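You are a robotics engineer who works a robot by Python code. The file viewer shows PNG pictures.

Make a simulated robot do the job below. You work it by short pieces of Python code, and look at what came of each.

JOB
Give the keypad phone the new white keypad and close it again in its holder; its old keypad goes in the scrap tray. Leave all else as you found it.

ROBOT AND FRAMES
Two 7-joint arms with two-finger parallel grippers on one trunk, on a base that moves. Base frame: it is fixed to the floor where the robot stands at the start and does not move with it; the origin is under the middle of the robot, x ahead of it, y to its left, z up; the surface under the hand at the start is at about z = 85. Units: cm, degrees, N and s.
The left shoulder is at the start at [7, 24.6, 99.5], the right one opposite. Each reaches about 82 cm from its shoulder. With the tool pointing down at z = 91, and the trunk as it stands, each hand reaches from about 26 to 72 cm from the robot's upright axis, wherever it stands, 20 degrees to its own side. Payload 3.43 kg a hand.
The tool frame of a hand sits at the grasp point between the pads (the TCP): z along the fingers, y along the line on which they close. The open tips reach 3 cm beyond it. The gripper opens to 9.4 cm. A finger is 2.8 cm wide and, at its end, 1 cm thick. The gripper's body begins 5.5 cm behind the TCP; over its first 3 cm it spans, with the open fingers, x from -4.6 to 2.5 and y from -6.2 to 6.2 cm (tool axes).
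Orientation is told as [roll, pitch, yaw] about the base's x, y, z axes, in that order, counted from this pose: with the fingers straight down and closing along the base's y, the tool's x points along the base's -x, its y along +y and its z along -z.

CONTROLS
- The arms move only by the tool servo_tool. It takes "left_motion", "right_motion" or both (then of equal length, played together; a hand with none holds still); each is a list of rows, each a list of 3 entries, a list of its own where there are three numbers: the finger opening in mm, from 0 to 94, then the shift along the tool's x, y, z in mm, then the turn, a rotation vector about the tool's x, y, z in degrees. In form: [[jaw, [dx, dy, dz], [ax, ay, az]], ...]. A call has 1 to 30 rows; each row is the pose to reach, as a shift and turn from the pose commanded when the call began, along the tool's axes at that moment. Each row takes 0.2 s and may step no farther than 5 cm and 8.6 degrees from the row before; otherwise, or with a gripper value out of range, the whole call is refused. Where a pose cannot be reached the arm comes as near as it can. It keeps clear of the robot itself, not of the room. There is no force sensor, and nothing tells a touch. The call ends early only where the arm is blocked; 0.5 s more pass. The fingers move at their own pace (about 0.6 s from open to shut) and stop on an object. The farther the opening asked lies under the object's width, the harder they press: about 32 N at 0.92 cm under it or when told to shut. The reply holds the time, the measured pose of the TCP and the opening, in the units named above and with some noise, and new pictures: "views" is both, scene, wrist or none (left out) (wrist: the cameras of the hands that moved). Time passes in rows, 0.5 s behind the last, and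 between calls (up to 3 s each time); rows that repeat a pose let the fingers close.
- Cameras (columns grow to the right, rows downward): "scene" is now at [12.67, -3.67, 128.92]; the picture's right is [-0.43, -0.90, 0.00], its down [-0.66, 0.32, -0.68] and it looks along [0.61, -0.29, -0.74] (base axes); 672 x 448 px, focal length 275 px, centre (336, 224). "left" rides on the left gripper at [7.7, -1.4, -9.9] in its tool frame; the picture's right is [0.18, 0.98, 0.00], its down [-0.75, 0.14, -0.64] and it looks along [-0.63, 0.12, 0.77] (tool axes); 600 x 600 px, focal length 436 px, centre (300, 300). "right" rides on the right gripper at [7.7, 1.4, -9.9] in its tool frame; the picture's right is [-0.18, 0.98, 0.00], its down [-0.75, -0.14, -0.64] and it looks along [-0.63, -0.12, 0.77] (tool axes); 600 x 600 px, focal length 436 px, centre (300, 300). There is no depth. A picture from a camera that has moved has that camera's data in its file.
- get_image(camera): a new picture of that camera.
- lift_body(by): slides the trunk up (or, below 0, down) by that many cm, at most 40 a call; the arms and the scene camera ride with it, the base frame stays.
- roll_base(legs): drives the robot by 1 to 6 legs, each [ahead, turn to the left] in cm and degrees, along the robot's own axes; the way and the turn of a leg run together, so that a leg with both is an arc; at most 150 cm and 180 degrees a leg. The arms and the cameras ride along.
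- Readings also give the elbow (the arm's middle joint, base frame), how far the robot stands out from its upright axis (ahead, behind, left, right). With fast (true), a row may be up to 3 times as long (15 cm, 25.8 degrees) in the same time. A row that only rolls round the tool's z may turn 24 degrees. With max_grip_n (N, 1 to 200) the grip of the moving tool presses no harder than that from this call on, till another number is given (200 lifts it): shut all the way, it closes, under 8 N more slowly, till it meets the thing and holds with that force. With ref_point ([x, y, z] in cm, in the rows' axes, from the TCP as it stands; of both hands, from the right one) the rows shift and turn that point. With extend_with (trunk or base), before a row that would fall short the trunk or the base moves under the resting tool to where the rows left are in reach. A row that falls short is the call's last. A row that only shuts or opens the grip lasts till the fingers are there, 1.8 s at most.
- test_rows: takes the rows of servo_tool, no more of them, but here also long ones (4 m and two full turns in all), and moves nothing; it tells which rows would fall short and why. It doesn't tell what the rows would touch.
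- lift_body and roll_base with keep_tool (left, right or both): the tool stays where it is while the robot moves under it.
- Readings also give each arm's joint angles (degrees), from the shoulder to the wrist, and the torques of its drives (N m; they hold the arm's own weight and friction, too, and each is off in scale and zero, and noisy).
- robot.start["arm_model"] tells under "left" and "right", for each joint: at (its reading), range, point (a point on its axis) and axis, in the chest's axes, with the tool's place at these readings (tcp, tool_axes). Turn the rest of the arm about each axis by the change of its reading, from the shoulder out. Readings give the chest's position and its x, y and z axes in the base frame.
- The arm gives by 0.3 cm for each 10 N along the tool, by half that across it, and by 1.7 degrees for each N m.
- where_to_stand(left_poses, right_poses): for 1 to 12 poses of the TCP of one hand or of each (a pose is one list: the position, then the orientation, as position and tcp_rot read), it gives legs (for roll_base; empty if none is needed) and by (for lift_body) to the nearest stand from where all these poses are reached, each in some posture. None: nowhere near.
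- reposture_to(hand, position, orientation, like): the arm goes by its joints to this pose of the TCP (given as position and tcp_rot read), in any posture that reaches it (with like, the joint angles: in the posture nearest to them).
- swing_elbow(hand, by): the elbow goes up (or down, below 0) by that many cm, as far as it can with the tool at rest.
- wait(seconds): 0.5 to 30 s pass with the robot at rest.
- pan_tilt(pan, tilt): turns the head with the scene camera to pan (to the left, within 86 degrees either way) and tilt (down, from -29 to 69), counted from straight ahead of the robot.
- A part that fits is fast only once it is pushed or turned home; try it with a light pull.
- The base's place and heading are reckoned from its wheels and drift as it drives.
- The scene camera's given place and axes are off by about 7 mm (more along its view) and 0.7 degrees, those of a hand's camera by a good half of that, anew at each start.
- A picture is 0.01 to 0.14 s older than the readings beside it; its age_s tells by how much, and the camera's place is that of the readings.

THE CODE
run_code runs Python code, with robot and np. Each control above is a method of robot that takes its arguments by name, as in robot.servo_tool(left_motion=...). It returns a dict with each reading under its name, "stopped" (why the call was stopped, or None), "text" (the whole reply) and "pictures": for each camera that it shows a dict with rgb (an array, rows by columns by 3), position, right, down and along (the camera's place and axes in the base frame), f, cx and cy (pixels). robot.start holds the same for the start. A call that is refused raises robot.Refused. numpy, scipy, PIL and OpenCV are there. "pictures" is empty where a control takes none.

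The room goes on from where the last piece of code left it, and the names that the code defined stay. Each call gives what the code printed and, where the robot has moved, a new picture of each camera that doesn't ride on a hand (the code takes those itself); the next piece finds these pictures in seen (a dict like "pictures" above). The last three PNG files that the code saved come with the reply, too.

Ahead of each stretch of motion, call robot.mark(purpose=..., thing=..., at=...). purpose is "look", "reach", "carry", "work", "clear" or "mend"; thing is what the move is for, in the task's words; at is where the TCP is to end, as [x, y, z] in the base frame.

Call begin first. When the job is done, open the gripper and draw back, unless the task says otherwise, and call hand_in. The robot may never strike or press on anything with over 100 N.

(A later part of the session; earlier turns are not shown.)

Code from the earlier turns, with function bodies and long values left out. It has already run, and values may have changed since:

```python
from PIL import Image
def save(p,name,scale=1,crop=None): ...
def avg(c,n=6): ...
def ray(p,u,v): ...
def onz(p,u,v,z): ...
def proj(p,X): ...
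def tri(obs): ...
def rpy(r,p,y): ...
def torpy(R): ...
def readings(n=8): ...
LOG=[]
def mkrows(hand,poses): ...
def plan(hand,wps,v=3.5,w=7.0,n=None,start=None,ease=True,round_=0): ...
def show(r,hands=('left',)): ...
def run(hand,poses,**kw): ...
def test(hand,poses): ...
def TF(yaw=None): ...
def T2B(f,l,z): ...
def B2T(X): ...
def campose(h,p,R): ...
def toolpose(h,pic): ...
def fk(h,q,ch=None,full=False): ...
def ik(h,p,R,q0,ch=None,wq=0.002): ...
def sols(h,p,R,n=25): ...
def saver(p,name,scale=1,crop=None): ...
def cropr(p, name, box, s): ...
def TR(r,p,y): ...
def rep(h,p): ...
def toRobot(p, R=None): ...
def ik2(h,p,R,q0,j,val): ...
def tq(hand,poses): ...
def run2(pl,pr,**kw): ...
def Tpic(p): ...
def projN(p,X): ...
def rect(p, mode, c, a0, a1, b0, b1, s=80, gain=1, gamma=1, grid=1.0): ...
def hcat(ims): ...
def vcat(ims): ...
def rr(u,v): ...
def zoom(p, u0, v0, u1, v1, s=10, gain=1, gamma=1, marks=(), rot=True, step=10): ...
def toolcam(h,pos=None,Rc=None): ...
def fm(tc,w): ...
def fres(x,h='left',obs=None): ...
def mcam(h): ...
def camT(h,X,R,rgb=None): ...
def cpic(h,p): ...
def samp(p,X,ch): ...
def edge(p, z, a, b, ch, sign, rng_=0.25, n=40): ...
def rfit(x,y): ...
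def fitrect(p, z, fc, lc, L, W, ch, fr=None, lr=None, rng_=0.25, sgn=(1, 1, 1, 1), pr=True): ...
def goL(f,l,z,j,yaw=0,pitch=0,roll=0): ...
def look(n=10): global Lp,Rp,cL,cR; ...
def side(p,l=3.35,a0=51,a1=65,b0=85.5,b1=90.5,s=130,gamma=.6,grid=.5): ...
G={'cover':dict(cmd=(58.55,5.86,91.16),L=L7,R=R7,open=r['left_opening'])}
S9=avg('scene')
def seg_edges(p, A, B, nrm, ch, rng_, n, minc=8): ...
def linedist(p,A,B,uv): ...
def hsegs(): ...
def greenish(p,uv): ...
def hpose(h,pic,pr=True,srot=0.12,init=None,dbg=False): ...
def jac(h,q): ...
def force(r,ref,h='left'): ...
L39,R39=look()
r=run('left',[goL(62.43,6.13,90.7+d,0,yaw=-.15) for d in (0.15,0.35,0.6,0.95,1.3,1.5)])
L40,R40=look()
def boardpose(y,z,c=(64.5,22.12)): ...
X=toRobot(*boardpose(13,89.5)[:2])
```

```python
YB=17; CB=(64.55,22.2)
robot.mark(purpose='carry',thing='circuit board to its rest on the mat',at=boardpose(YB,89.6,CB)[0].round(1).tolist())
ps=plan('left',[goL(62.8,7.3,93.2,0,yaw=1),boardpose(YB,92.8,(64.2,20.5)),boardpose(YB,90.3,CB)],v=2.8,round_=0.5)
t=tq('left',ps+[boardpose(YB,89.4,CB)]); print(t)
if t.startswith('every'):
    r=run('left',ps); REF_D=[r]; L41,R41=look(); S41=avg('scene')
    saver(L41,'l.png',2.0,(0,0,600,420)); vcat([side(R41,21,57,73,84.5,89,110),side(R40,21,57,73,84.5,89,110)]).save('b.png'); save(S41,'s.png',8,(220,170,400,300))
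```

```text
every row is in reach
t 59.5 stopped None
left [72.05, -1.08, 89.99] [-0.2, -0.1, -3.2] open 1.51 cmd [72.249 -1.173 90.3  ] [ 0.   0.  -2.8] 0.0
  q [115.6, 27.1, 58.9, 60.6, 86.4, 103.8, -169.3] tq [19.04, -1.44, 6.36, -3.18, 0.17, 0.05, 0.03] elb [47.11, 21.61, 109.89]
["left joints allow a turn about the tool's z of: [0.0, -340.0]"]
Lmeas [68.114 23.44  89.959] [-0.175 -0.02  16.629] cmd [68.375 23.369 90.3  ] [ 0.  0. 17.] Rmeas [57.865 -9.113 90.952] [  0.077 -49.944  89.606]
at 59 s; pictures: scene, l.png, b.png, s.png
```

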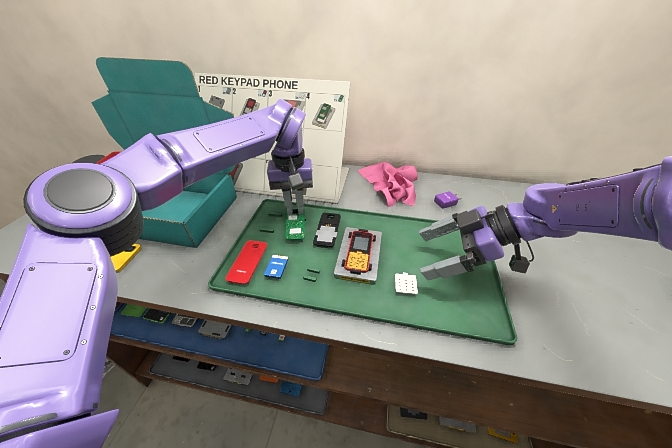

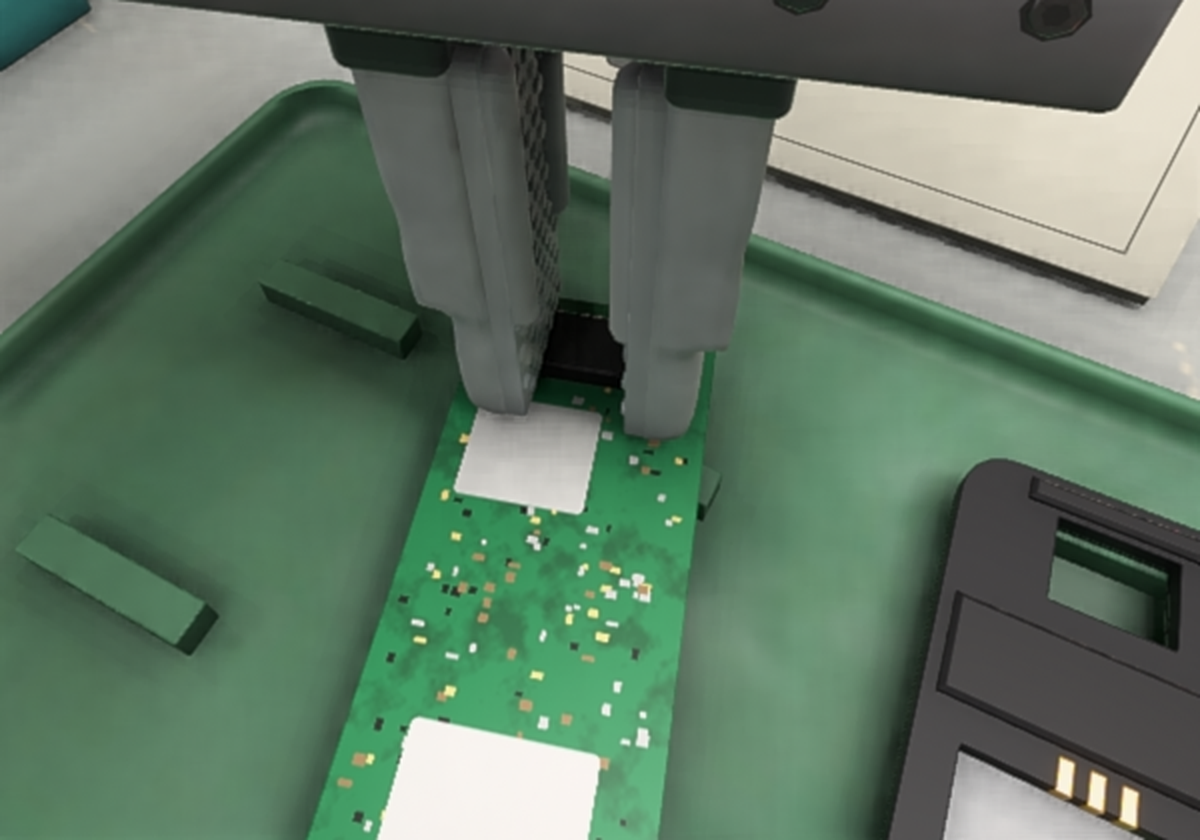

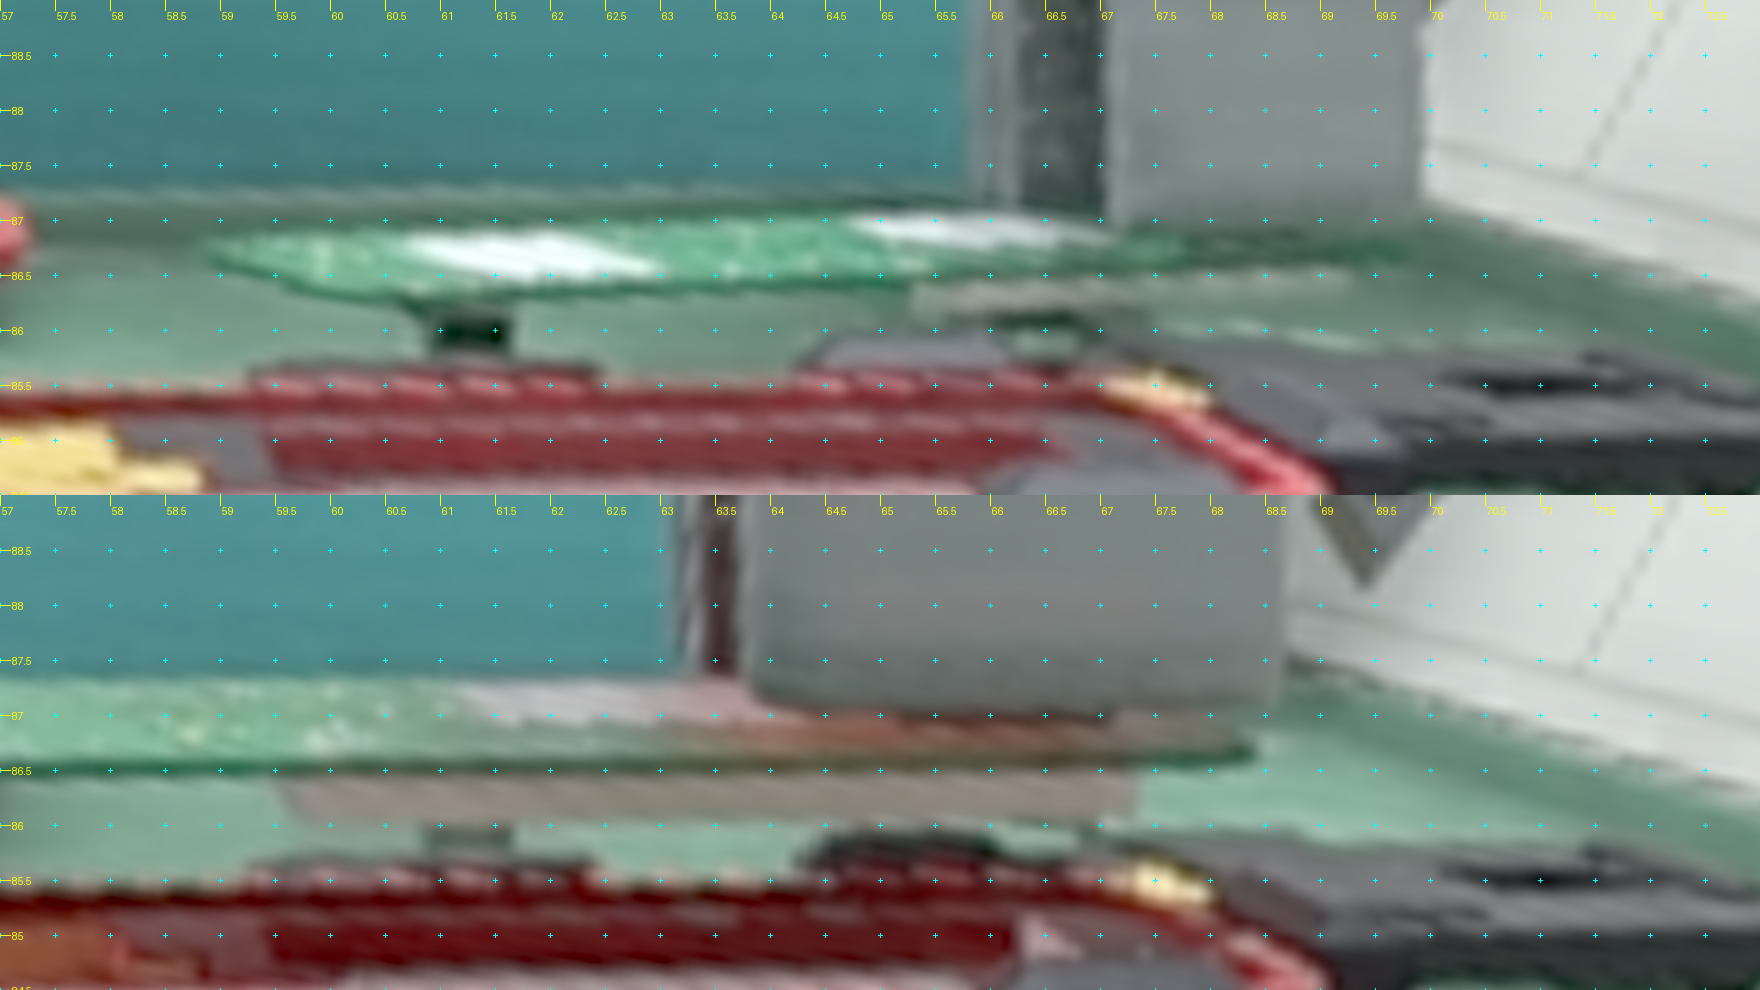

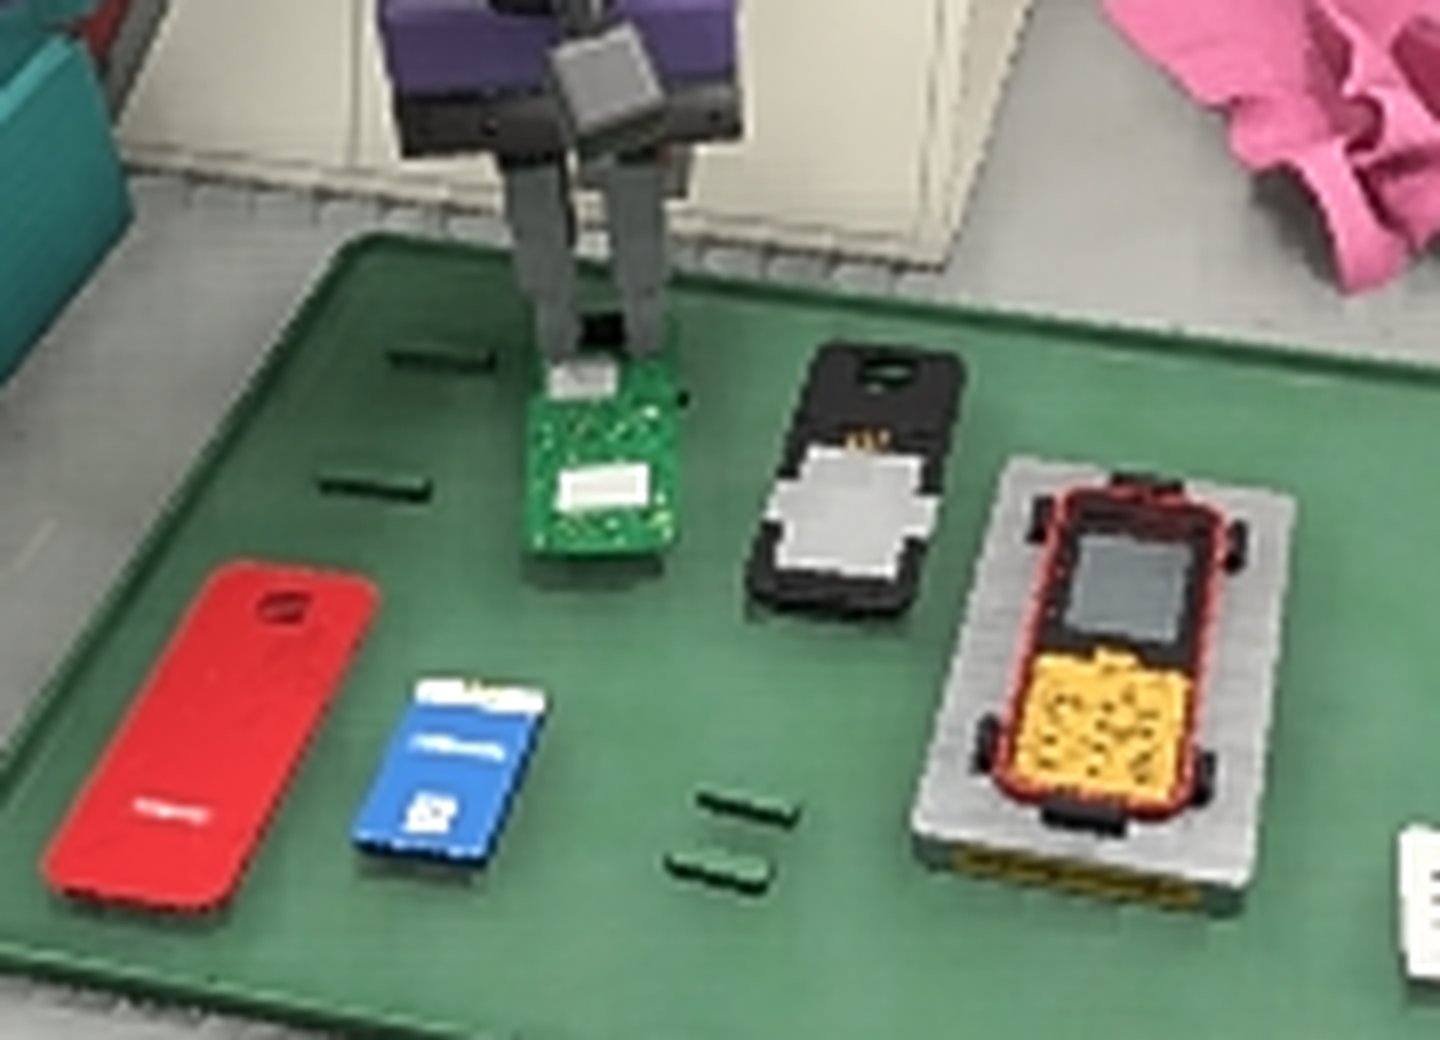

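```python
CB=(64.55,22.08)
r=run('left',[boardpose(YB,90.02,CB),boardpose(YB,89.86,CB)]); force(r,REF_D)
L42,R42=look(6); G['board']['Lrest']=L42; G['board']['rest']=boardpose(YB,89.86,CB)
p_,R_,_=boardpose(YB,89.86,CB)
robot.mark(purpose='clear',thing='circuit board',at=(p_+[0,0,2]).round(1).tolist())
r=run('left',[(p_,R_,24)])
L43,R43=look(6); G['board']['Lopen']=L43
hcat([zoom(L42,220,0,460,290,3.4),zoom(L43,220,0,460,290,3.4)]).save('a.png'); vcat([side(R42,21,57,73,84.5,89,110),side(R43,21,57,73,84.5,89,110)]).save('b.png')
```

```text
t 60.0 stopped None
left [72.03, -1.17, 89.55] [-0.2, -0.1, -3.2] open 1.51 cmd [72.208 -1.286 89.86 ] [ 0.   0.  -2.8] 0
  q [115.3, 27.1, 59.1, 60.9, 86.4, 103.4, -168.7] tq [18.92, -1.43, 6.5, -2.61, 0.21, 0.15, 0.04] elb [47.32, 21.43, 109.66]
["left joints allow a turn about the tool's z of: [0.0, -340.0]"]
force by the arm (f,l,z) [-3.1 -0.   0.4]
Lmeas [68.088 23.219 89.743] [-0.17   0.028 16.702] cmd [68.375 23.249 89.86 ] [ 0.  0. 17.] Rmeas [57.871 -9.1   90.952] [  0.085 -49.944  89.6  ]
t 60.6 stopped None
left [71.98, -1.3, 89.55] [-0.2, -0.1, -3.2] open 2.42 cmd [72.208 -1.286 89.86 ] [ 0.   0.  -2.8] 24
  q [115.3, 27.1, 59.1, 61.0, 86.4, 103.2, -168.6] tq [18.97, -1.38, 6.27, -2.66, 0.11, 0.14, 0.08] elb [47.02, 21.55, 109.64]
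["left joints allow a turn about the tool's z of: [0.0, -340.0]"]
Lmeas [68.129 23.289 89.543] [-0.273  0.009 16.704] cmd [68.375 23.249 89.86 ] [ 0.  0. 17.] Rmeas [57.862 -9.104 90.952] [  0.077 -49.944  89.606]
at 61 s; pictures: scene, a.png, b.png
```

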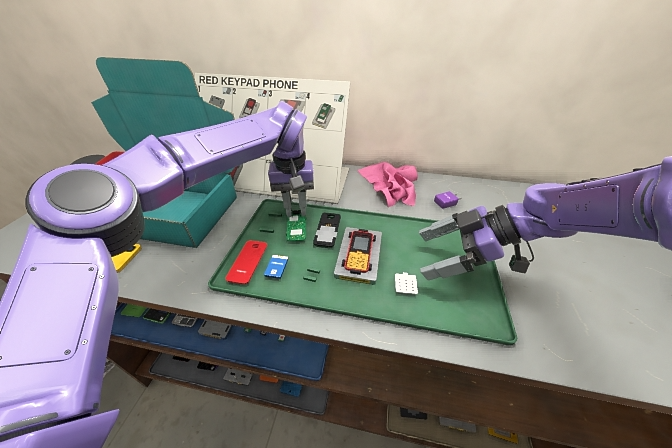

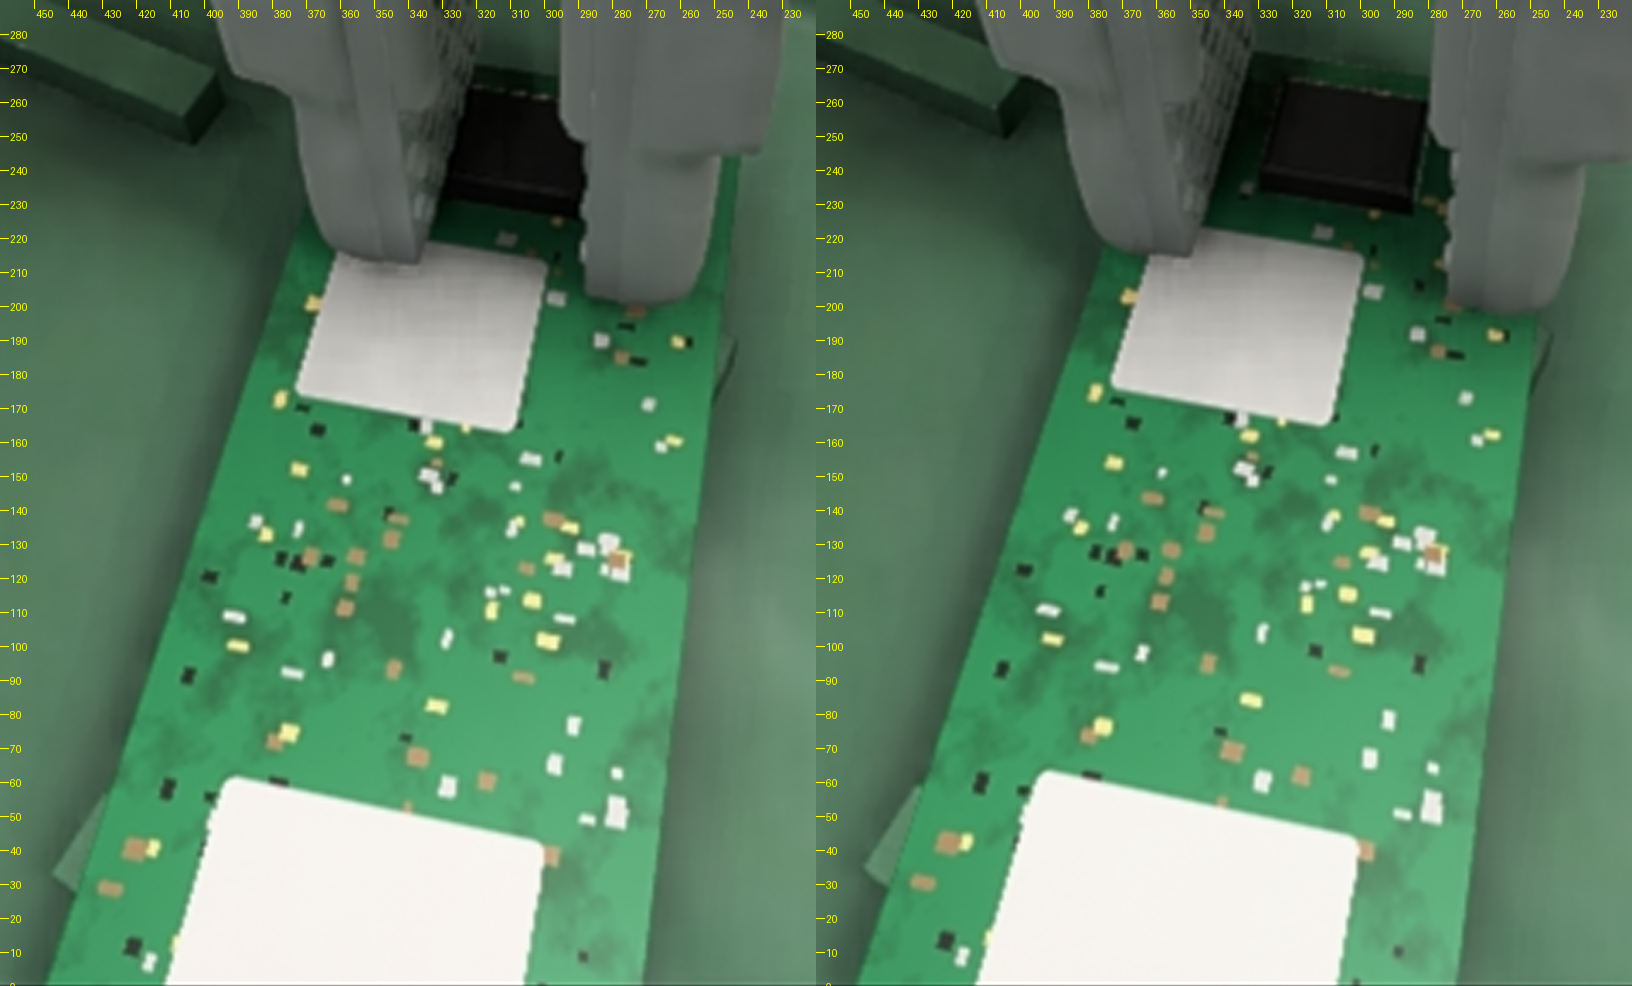

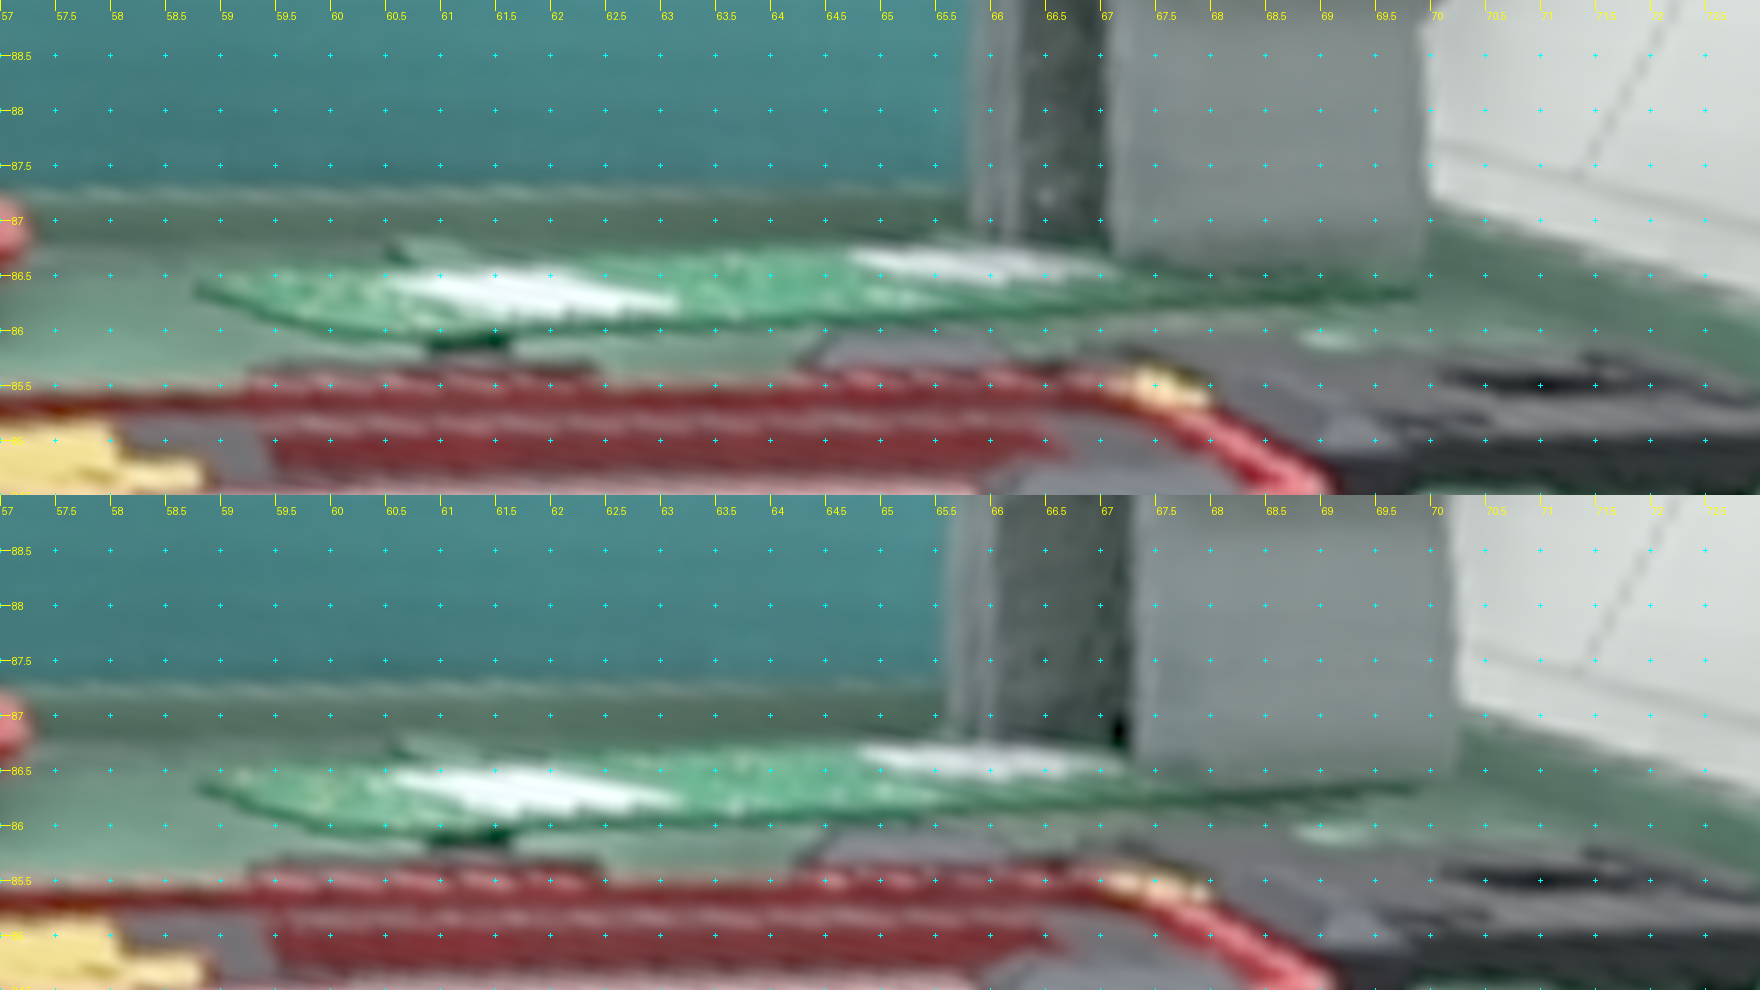

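```python
robot.mark(purpose='reach',thing='old keypad, by its tab',at=T2B(59.0,6.1,90.4).round(1).tolist())
pT=B2T(p_)
ps=plan('left',[goL(pT[0],pT[1],92.0,24,yaw=YB),goL(67,20.5,93.4,24,yaw=YB-1),goL(59.6,7.2,93.4,22,yaw=0),goL(59.0,6.1,92.2,22,yaw=-.1)],v=3.0,round_=0.45)
print([B2T(p[0]).round(1).tolist() for p in ps]); t=tq('left',ps); print(t)
if t.startswith('every'):
    r=run('left',ps); L44,R44=look(); h44=hpose('left',L44)
    saver(L44,'l.png',2.6,(0,0,600,420)); side(R44,5.4,52,62,86.3,90,180,grid=.25).save('b.png'); hcat([rect(h44,'top',87.0,1,10.5,51,66,75,gamma=.7),rect(h44,'top',87.0,3,8.5,55.5,60.5,170,gamma=.6,grid=.5)]).save('a.png')
```

```text
[[68.4, 23.2, 91.0], [67.7, 21.9, 92.7], [66.4, 19.4, 93.4], [64.9, 16.8, 93.4], [63.5, 14.2, 93.4], [62.0, 11.6, 93.4], [60.6, 9.0, 93.4], [59.4, 6.9, 92.9], [59.0, 6.1, 92.2]]
every row is in reach
t 62.9 stopped None
left [57.49, -14.27, 91.93] [-0.1, -0.2, -20.2] open 2.26 cmd [ 57.578 -14.246  92.2  ] [  0.    0.  -19.9] 22.0
  q [119.8, 18.3, 67.7, 79.2, 88.4, 101.7, -157.6] tq [16.97, 1.79, 7.58, -2.81, 0.24, 0.04, 0.11] elb [45.73, 17.49, 112.87]
["left joints allow a turn about the tool's z of: [10.0, -330.0]"]
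Lmeas [58.93   6.089 92.071] [-0.19  -0.115 -0.328] cmd [59.   6.1 92.2] [ 0.   0.  -0.1] Rmeas [57.864 -9.112 90.952] [  0.081 -49.945  89.609]
hpose [58.937  5.759 91.882] [-0.177 -0.039  0.108] d [ 0.007 -0.33  -0.19   0.013  0.076  0.187] n [35, 45, 0, 12] rms [ 0.07  0.09 -1.    0.12]
at 63 s; pictures: scene, l.png, b.png, a.png
```

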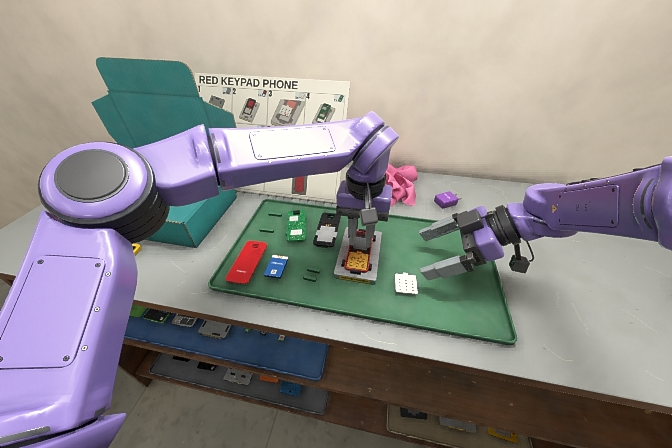

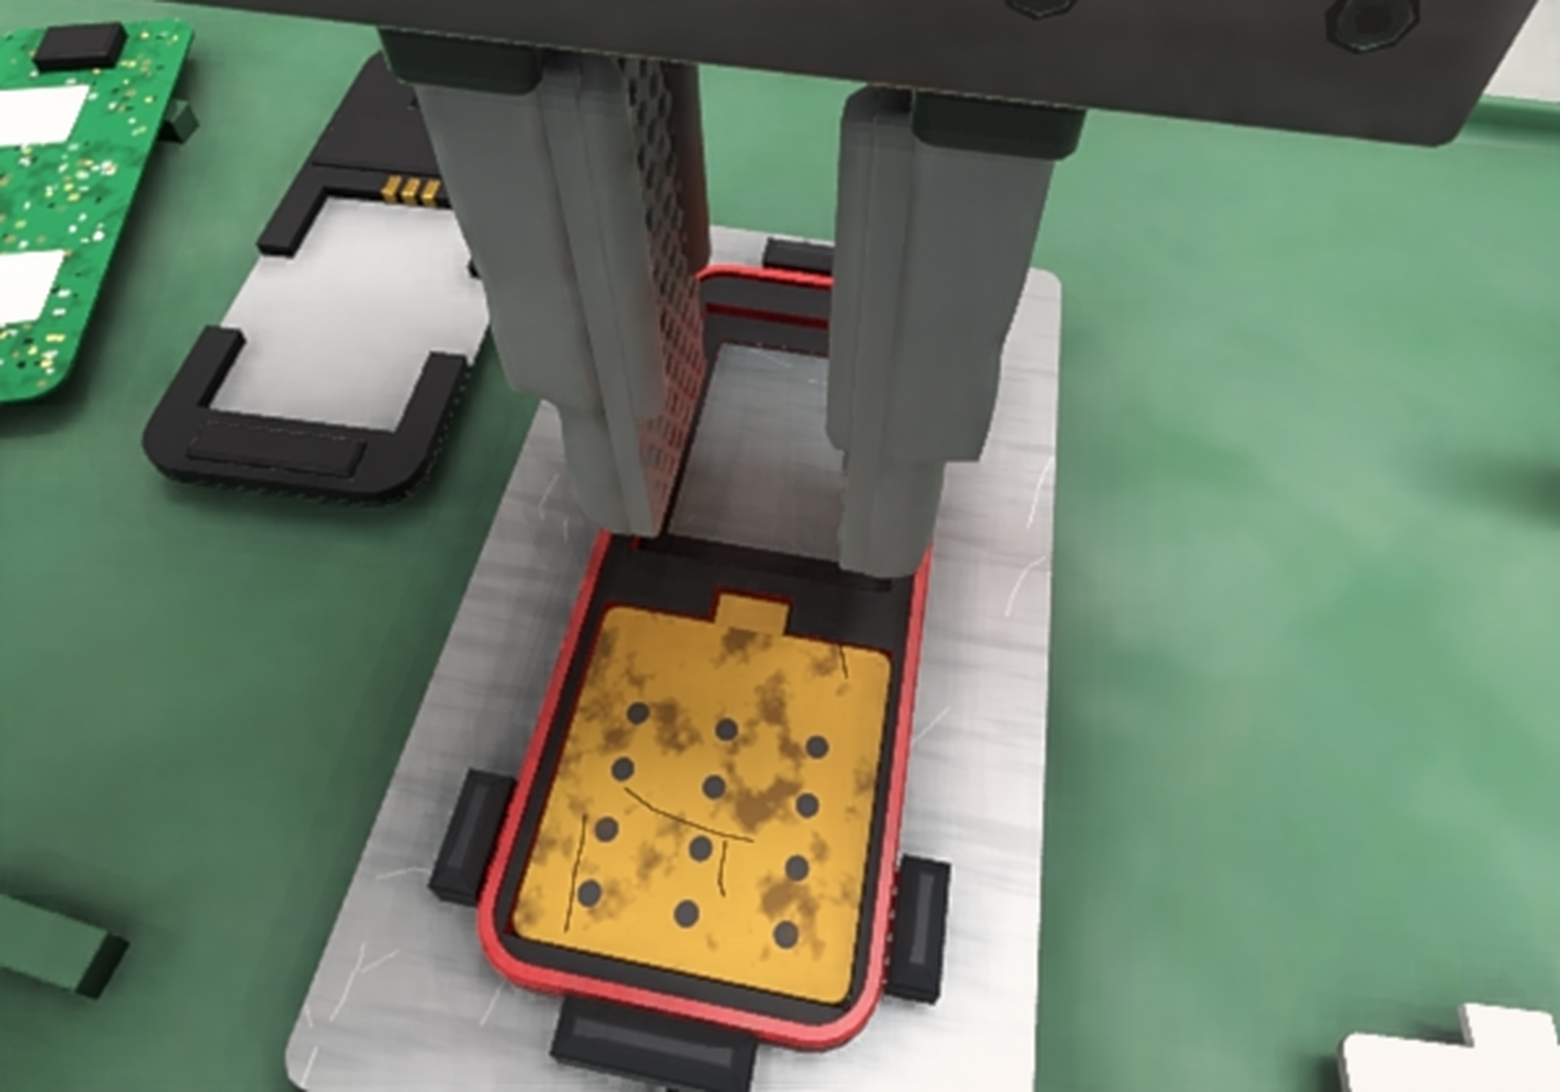

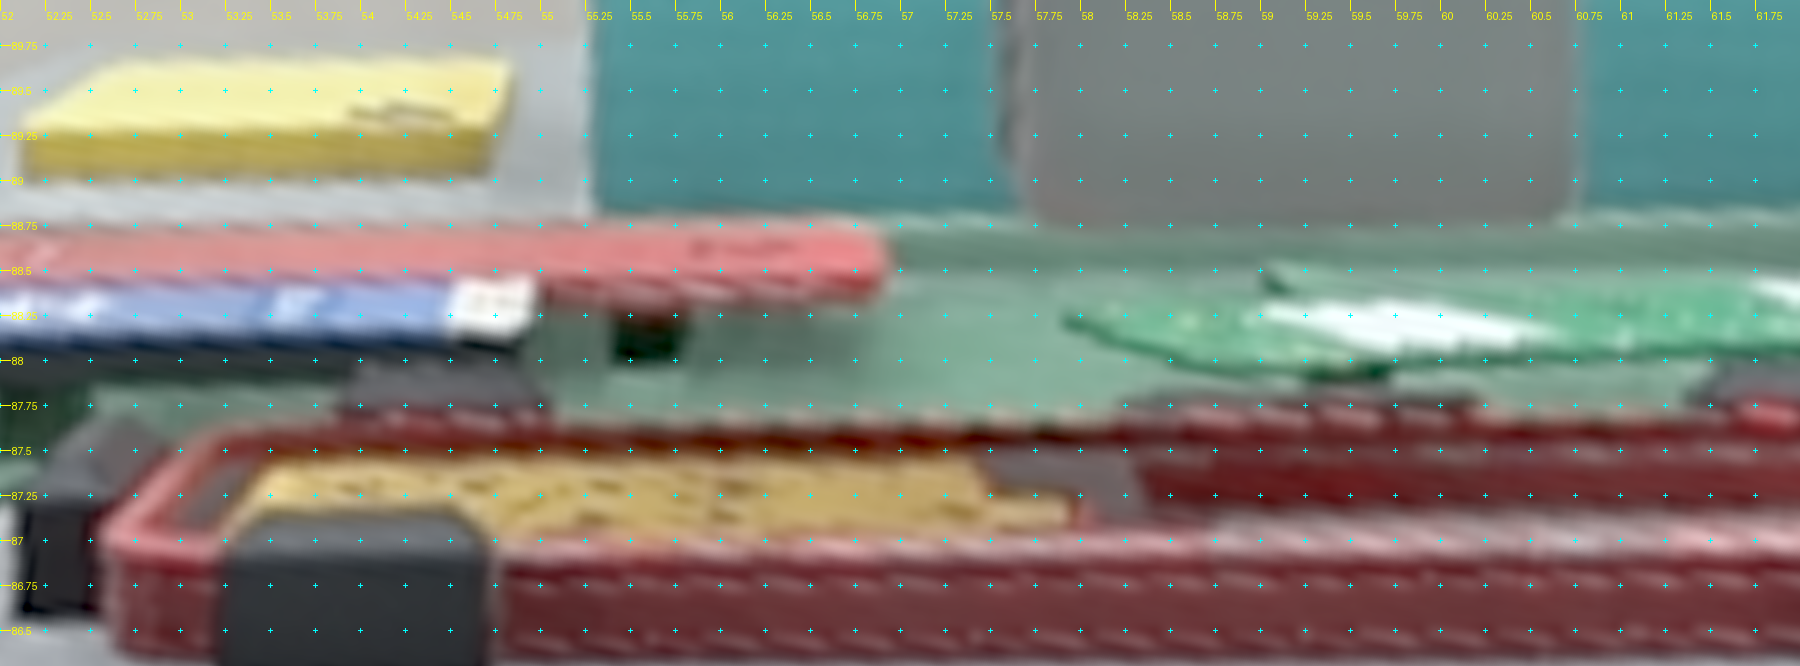

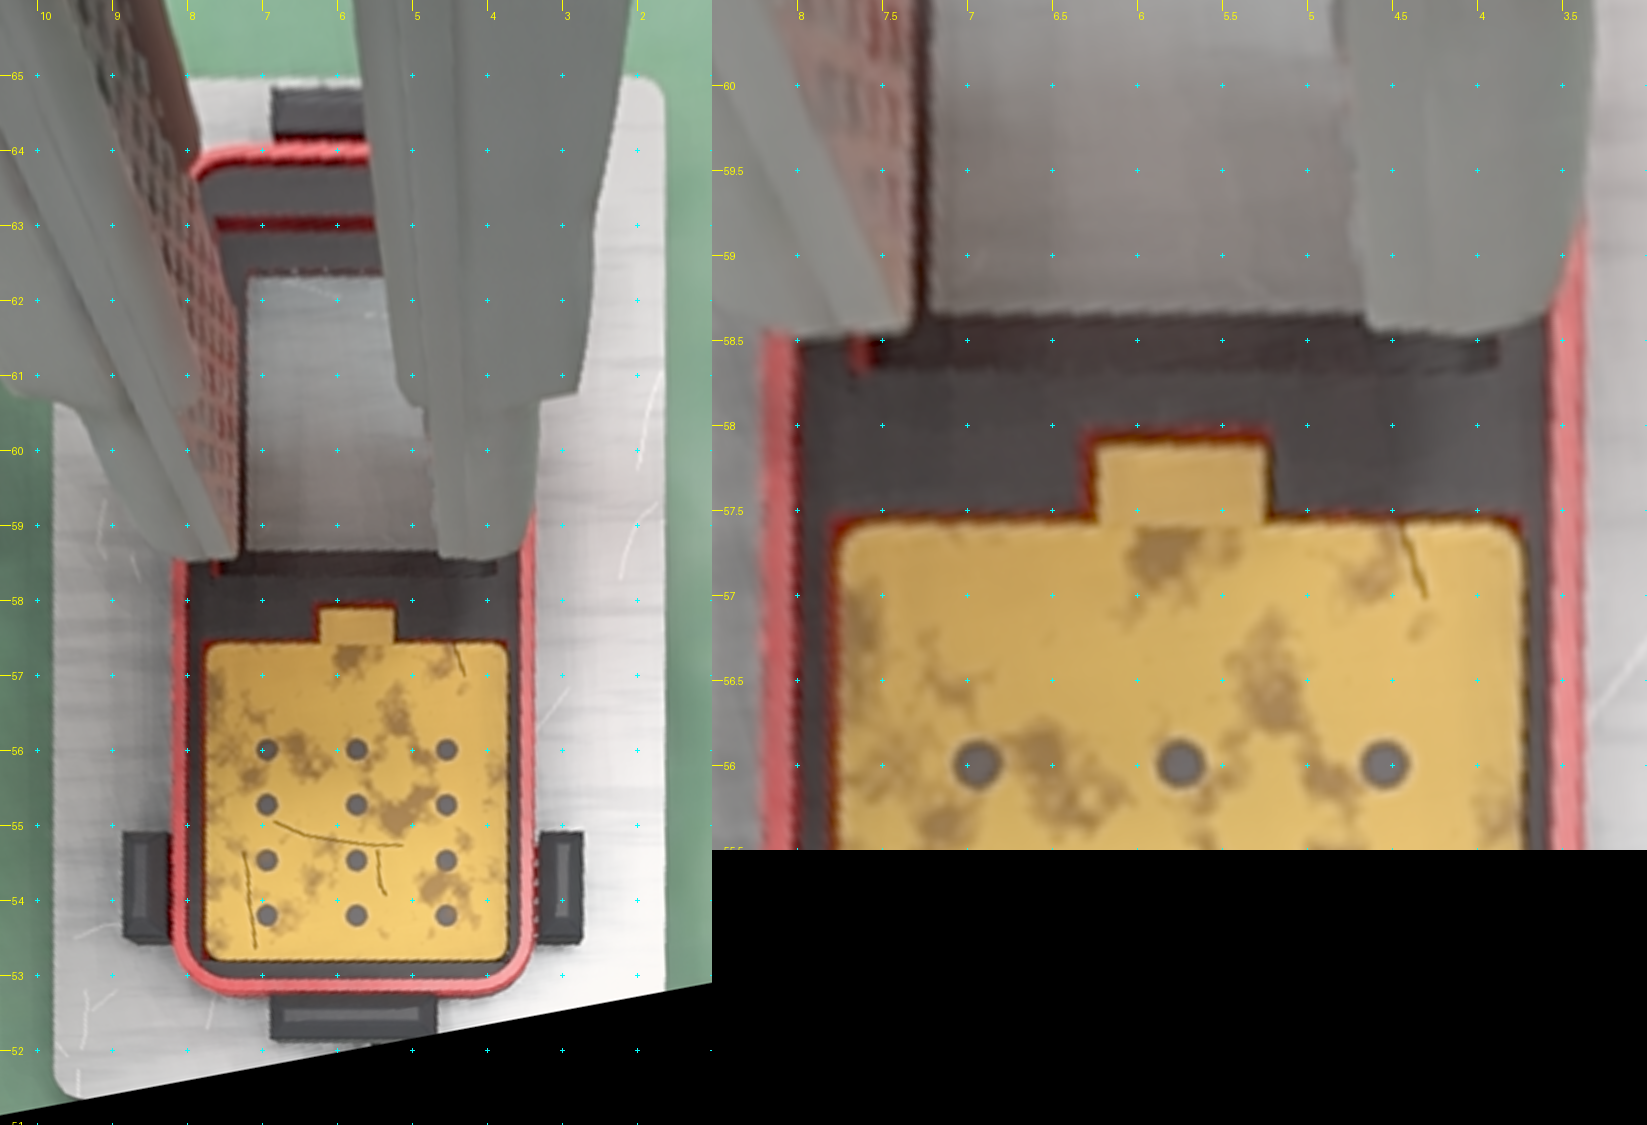

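```python
R44=avg('right',30); L44=avg('left',20); S44=avg('scene',20)
vcat([side(R44,6.4,52.5,59.5,86.6,88,260,grid=.25,gamma=.7),side(R44,7.95,52.5,59.5,86.6,88,260,grid=.25,gamma=.7), zoom(R44,365,90,530,185,11)]).save('a.png')
zoom(L44,240,20,430,215,7,gamma=.6).save('b.png')
hcat([Image.fromarray(S9['rgb'].astype(np.uint8)).crop((40,130,160,200)).resize((840,490),Image.LANCZOS),Image.fromarray(avg('scene',4)['rgb'].astype(np.uint8)).crop((560,130,672,200)).resize((784,490),Image.LANCZOS)]).save('c.png')
```

```text
at 63 s; pictures: a.png, b.png, c.png
```

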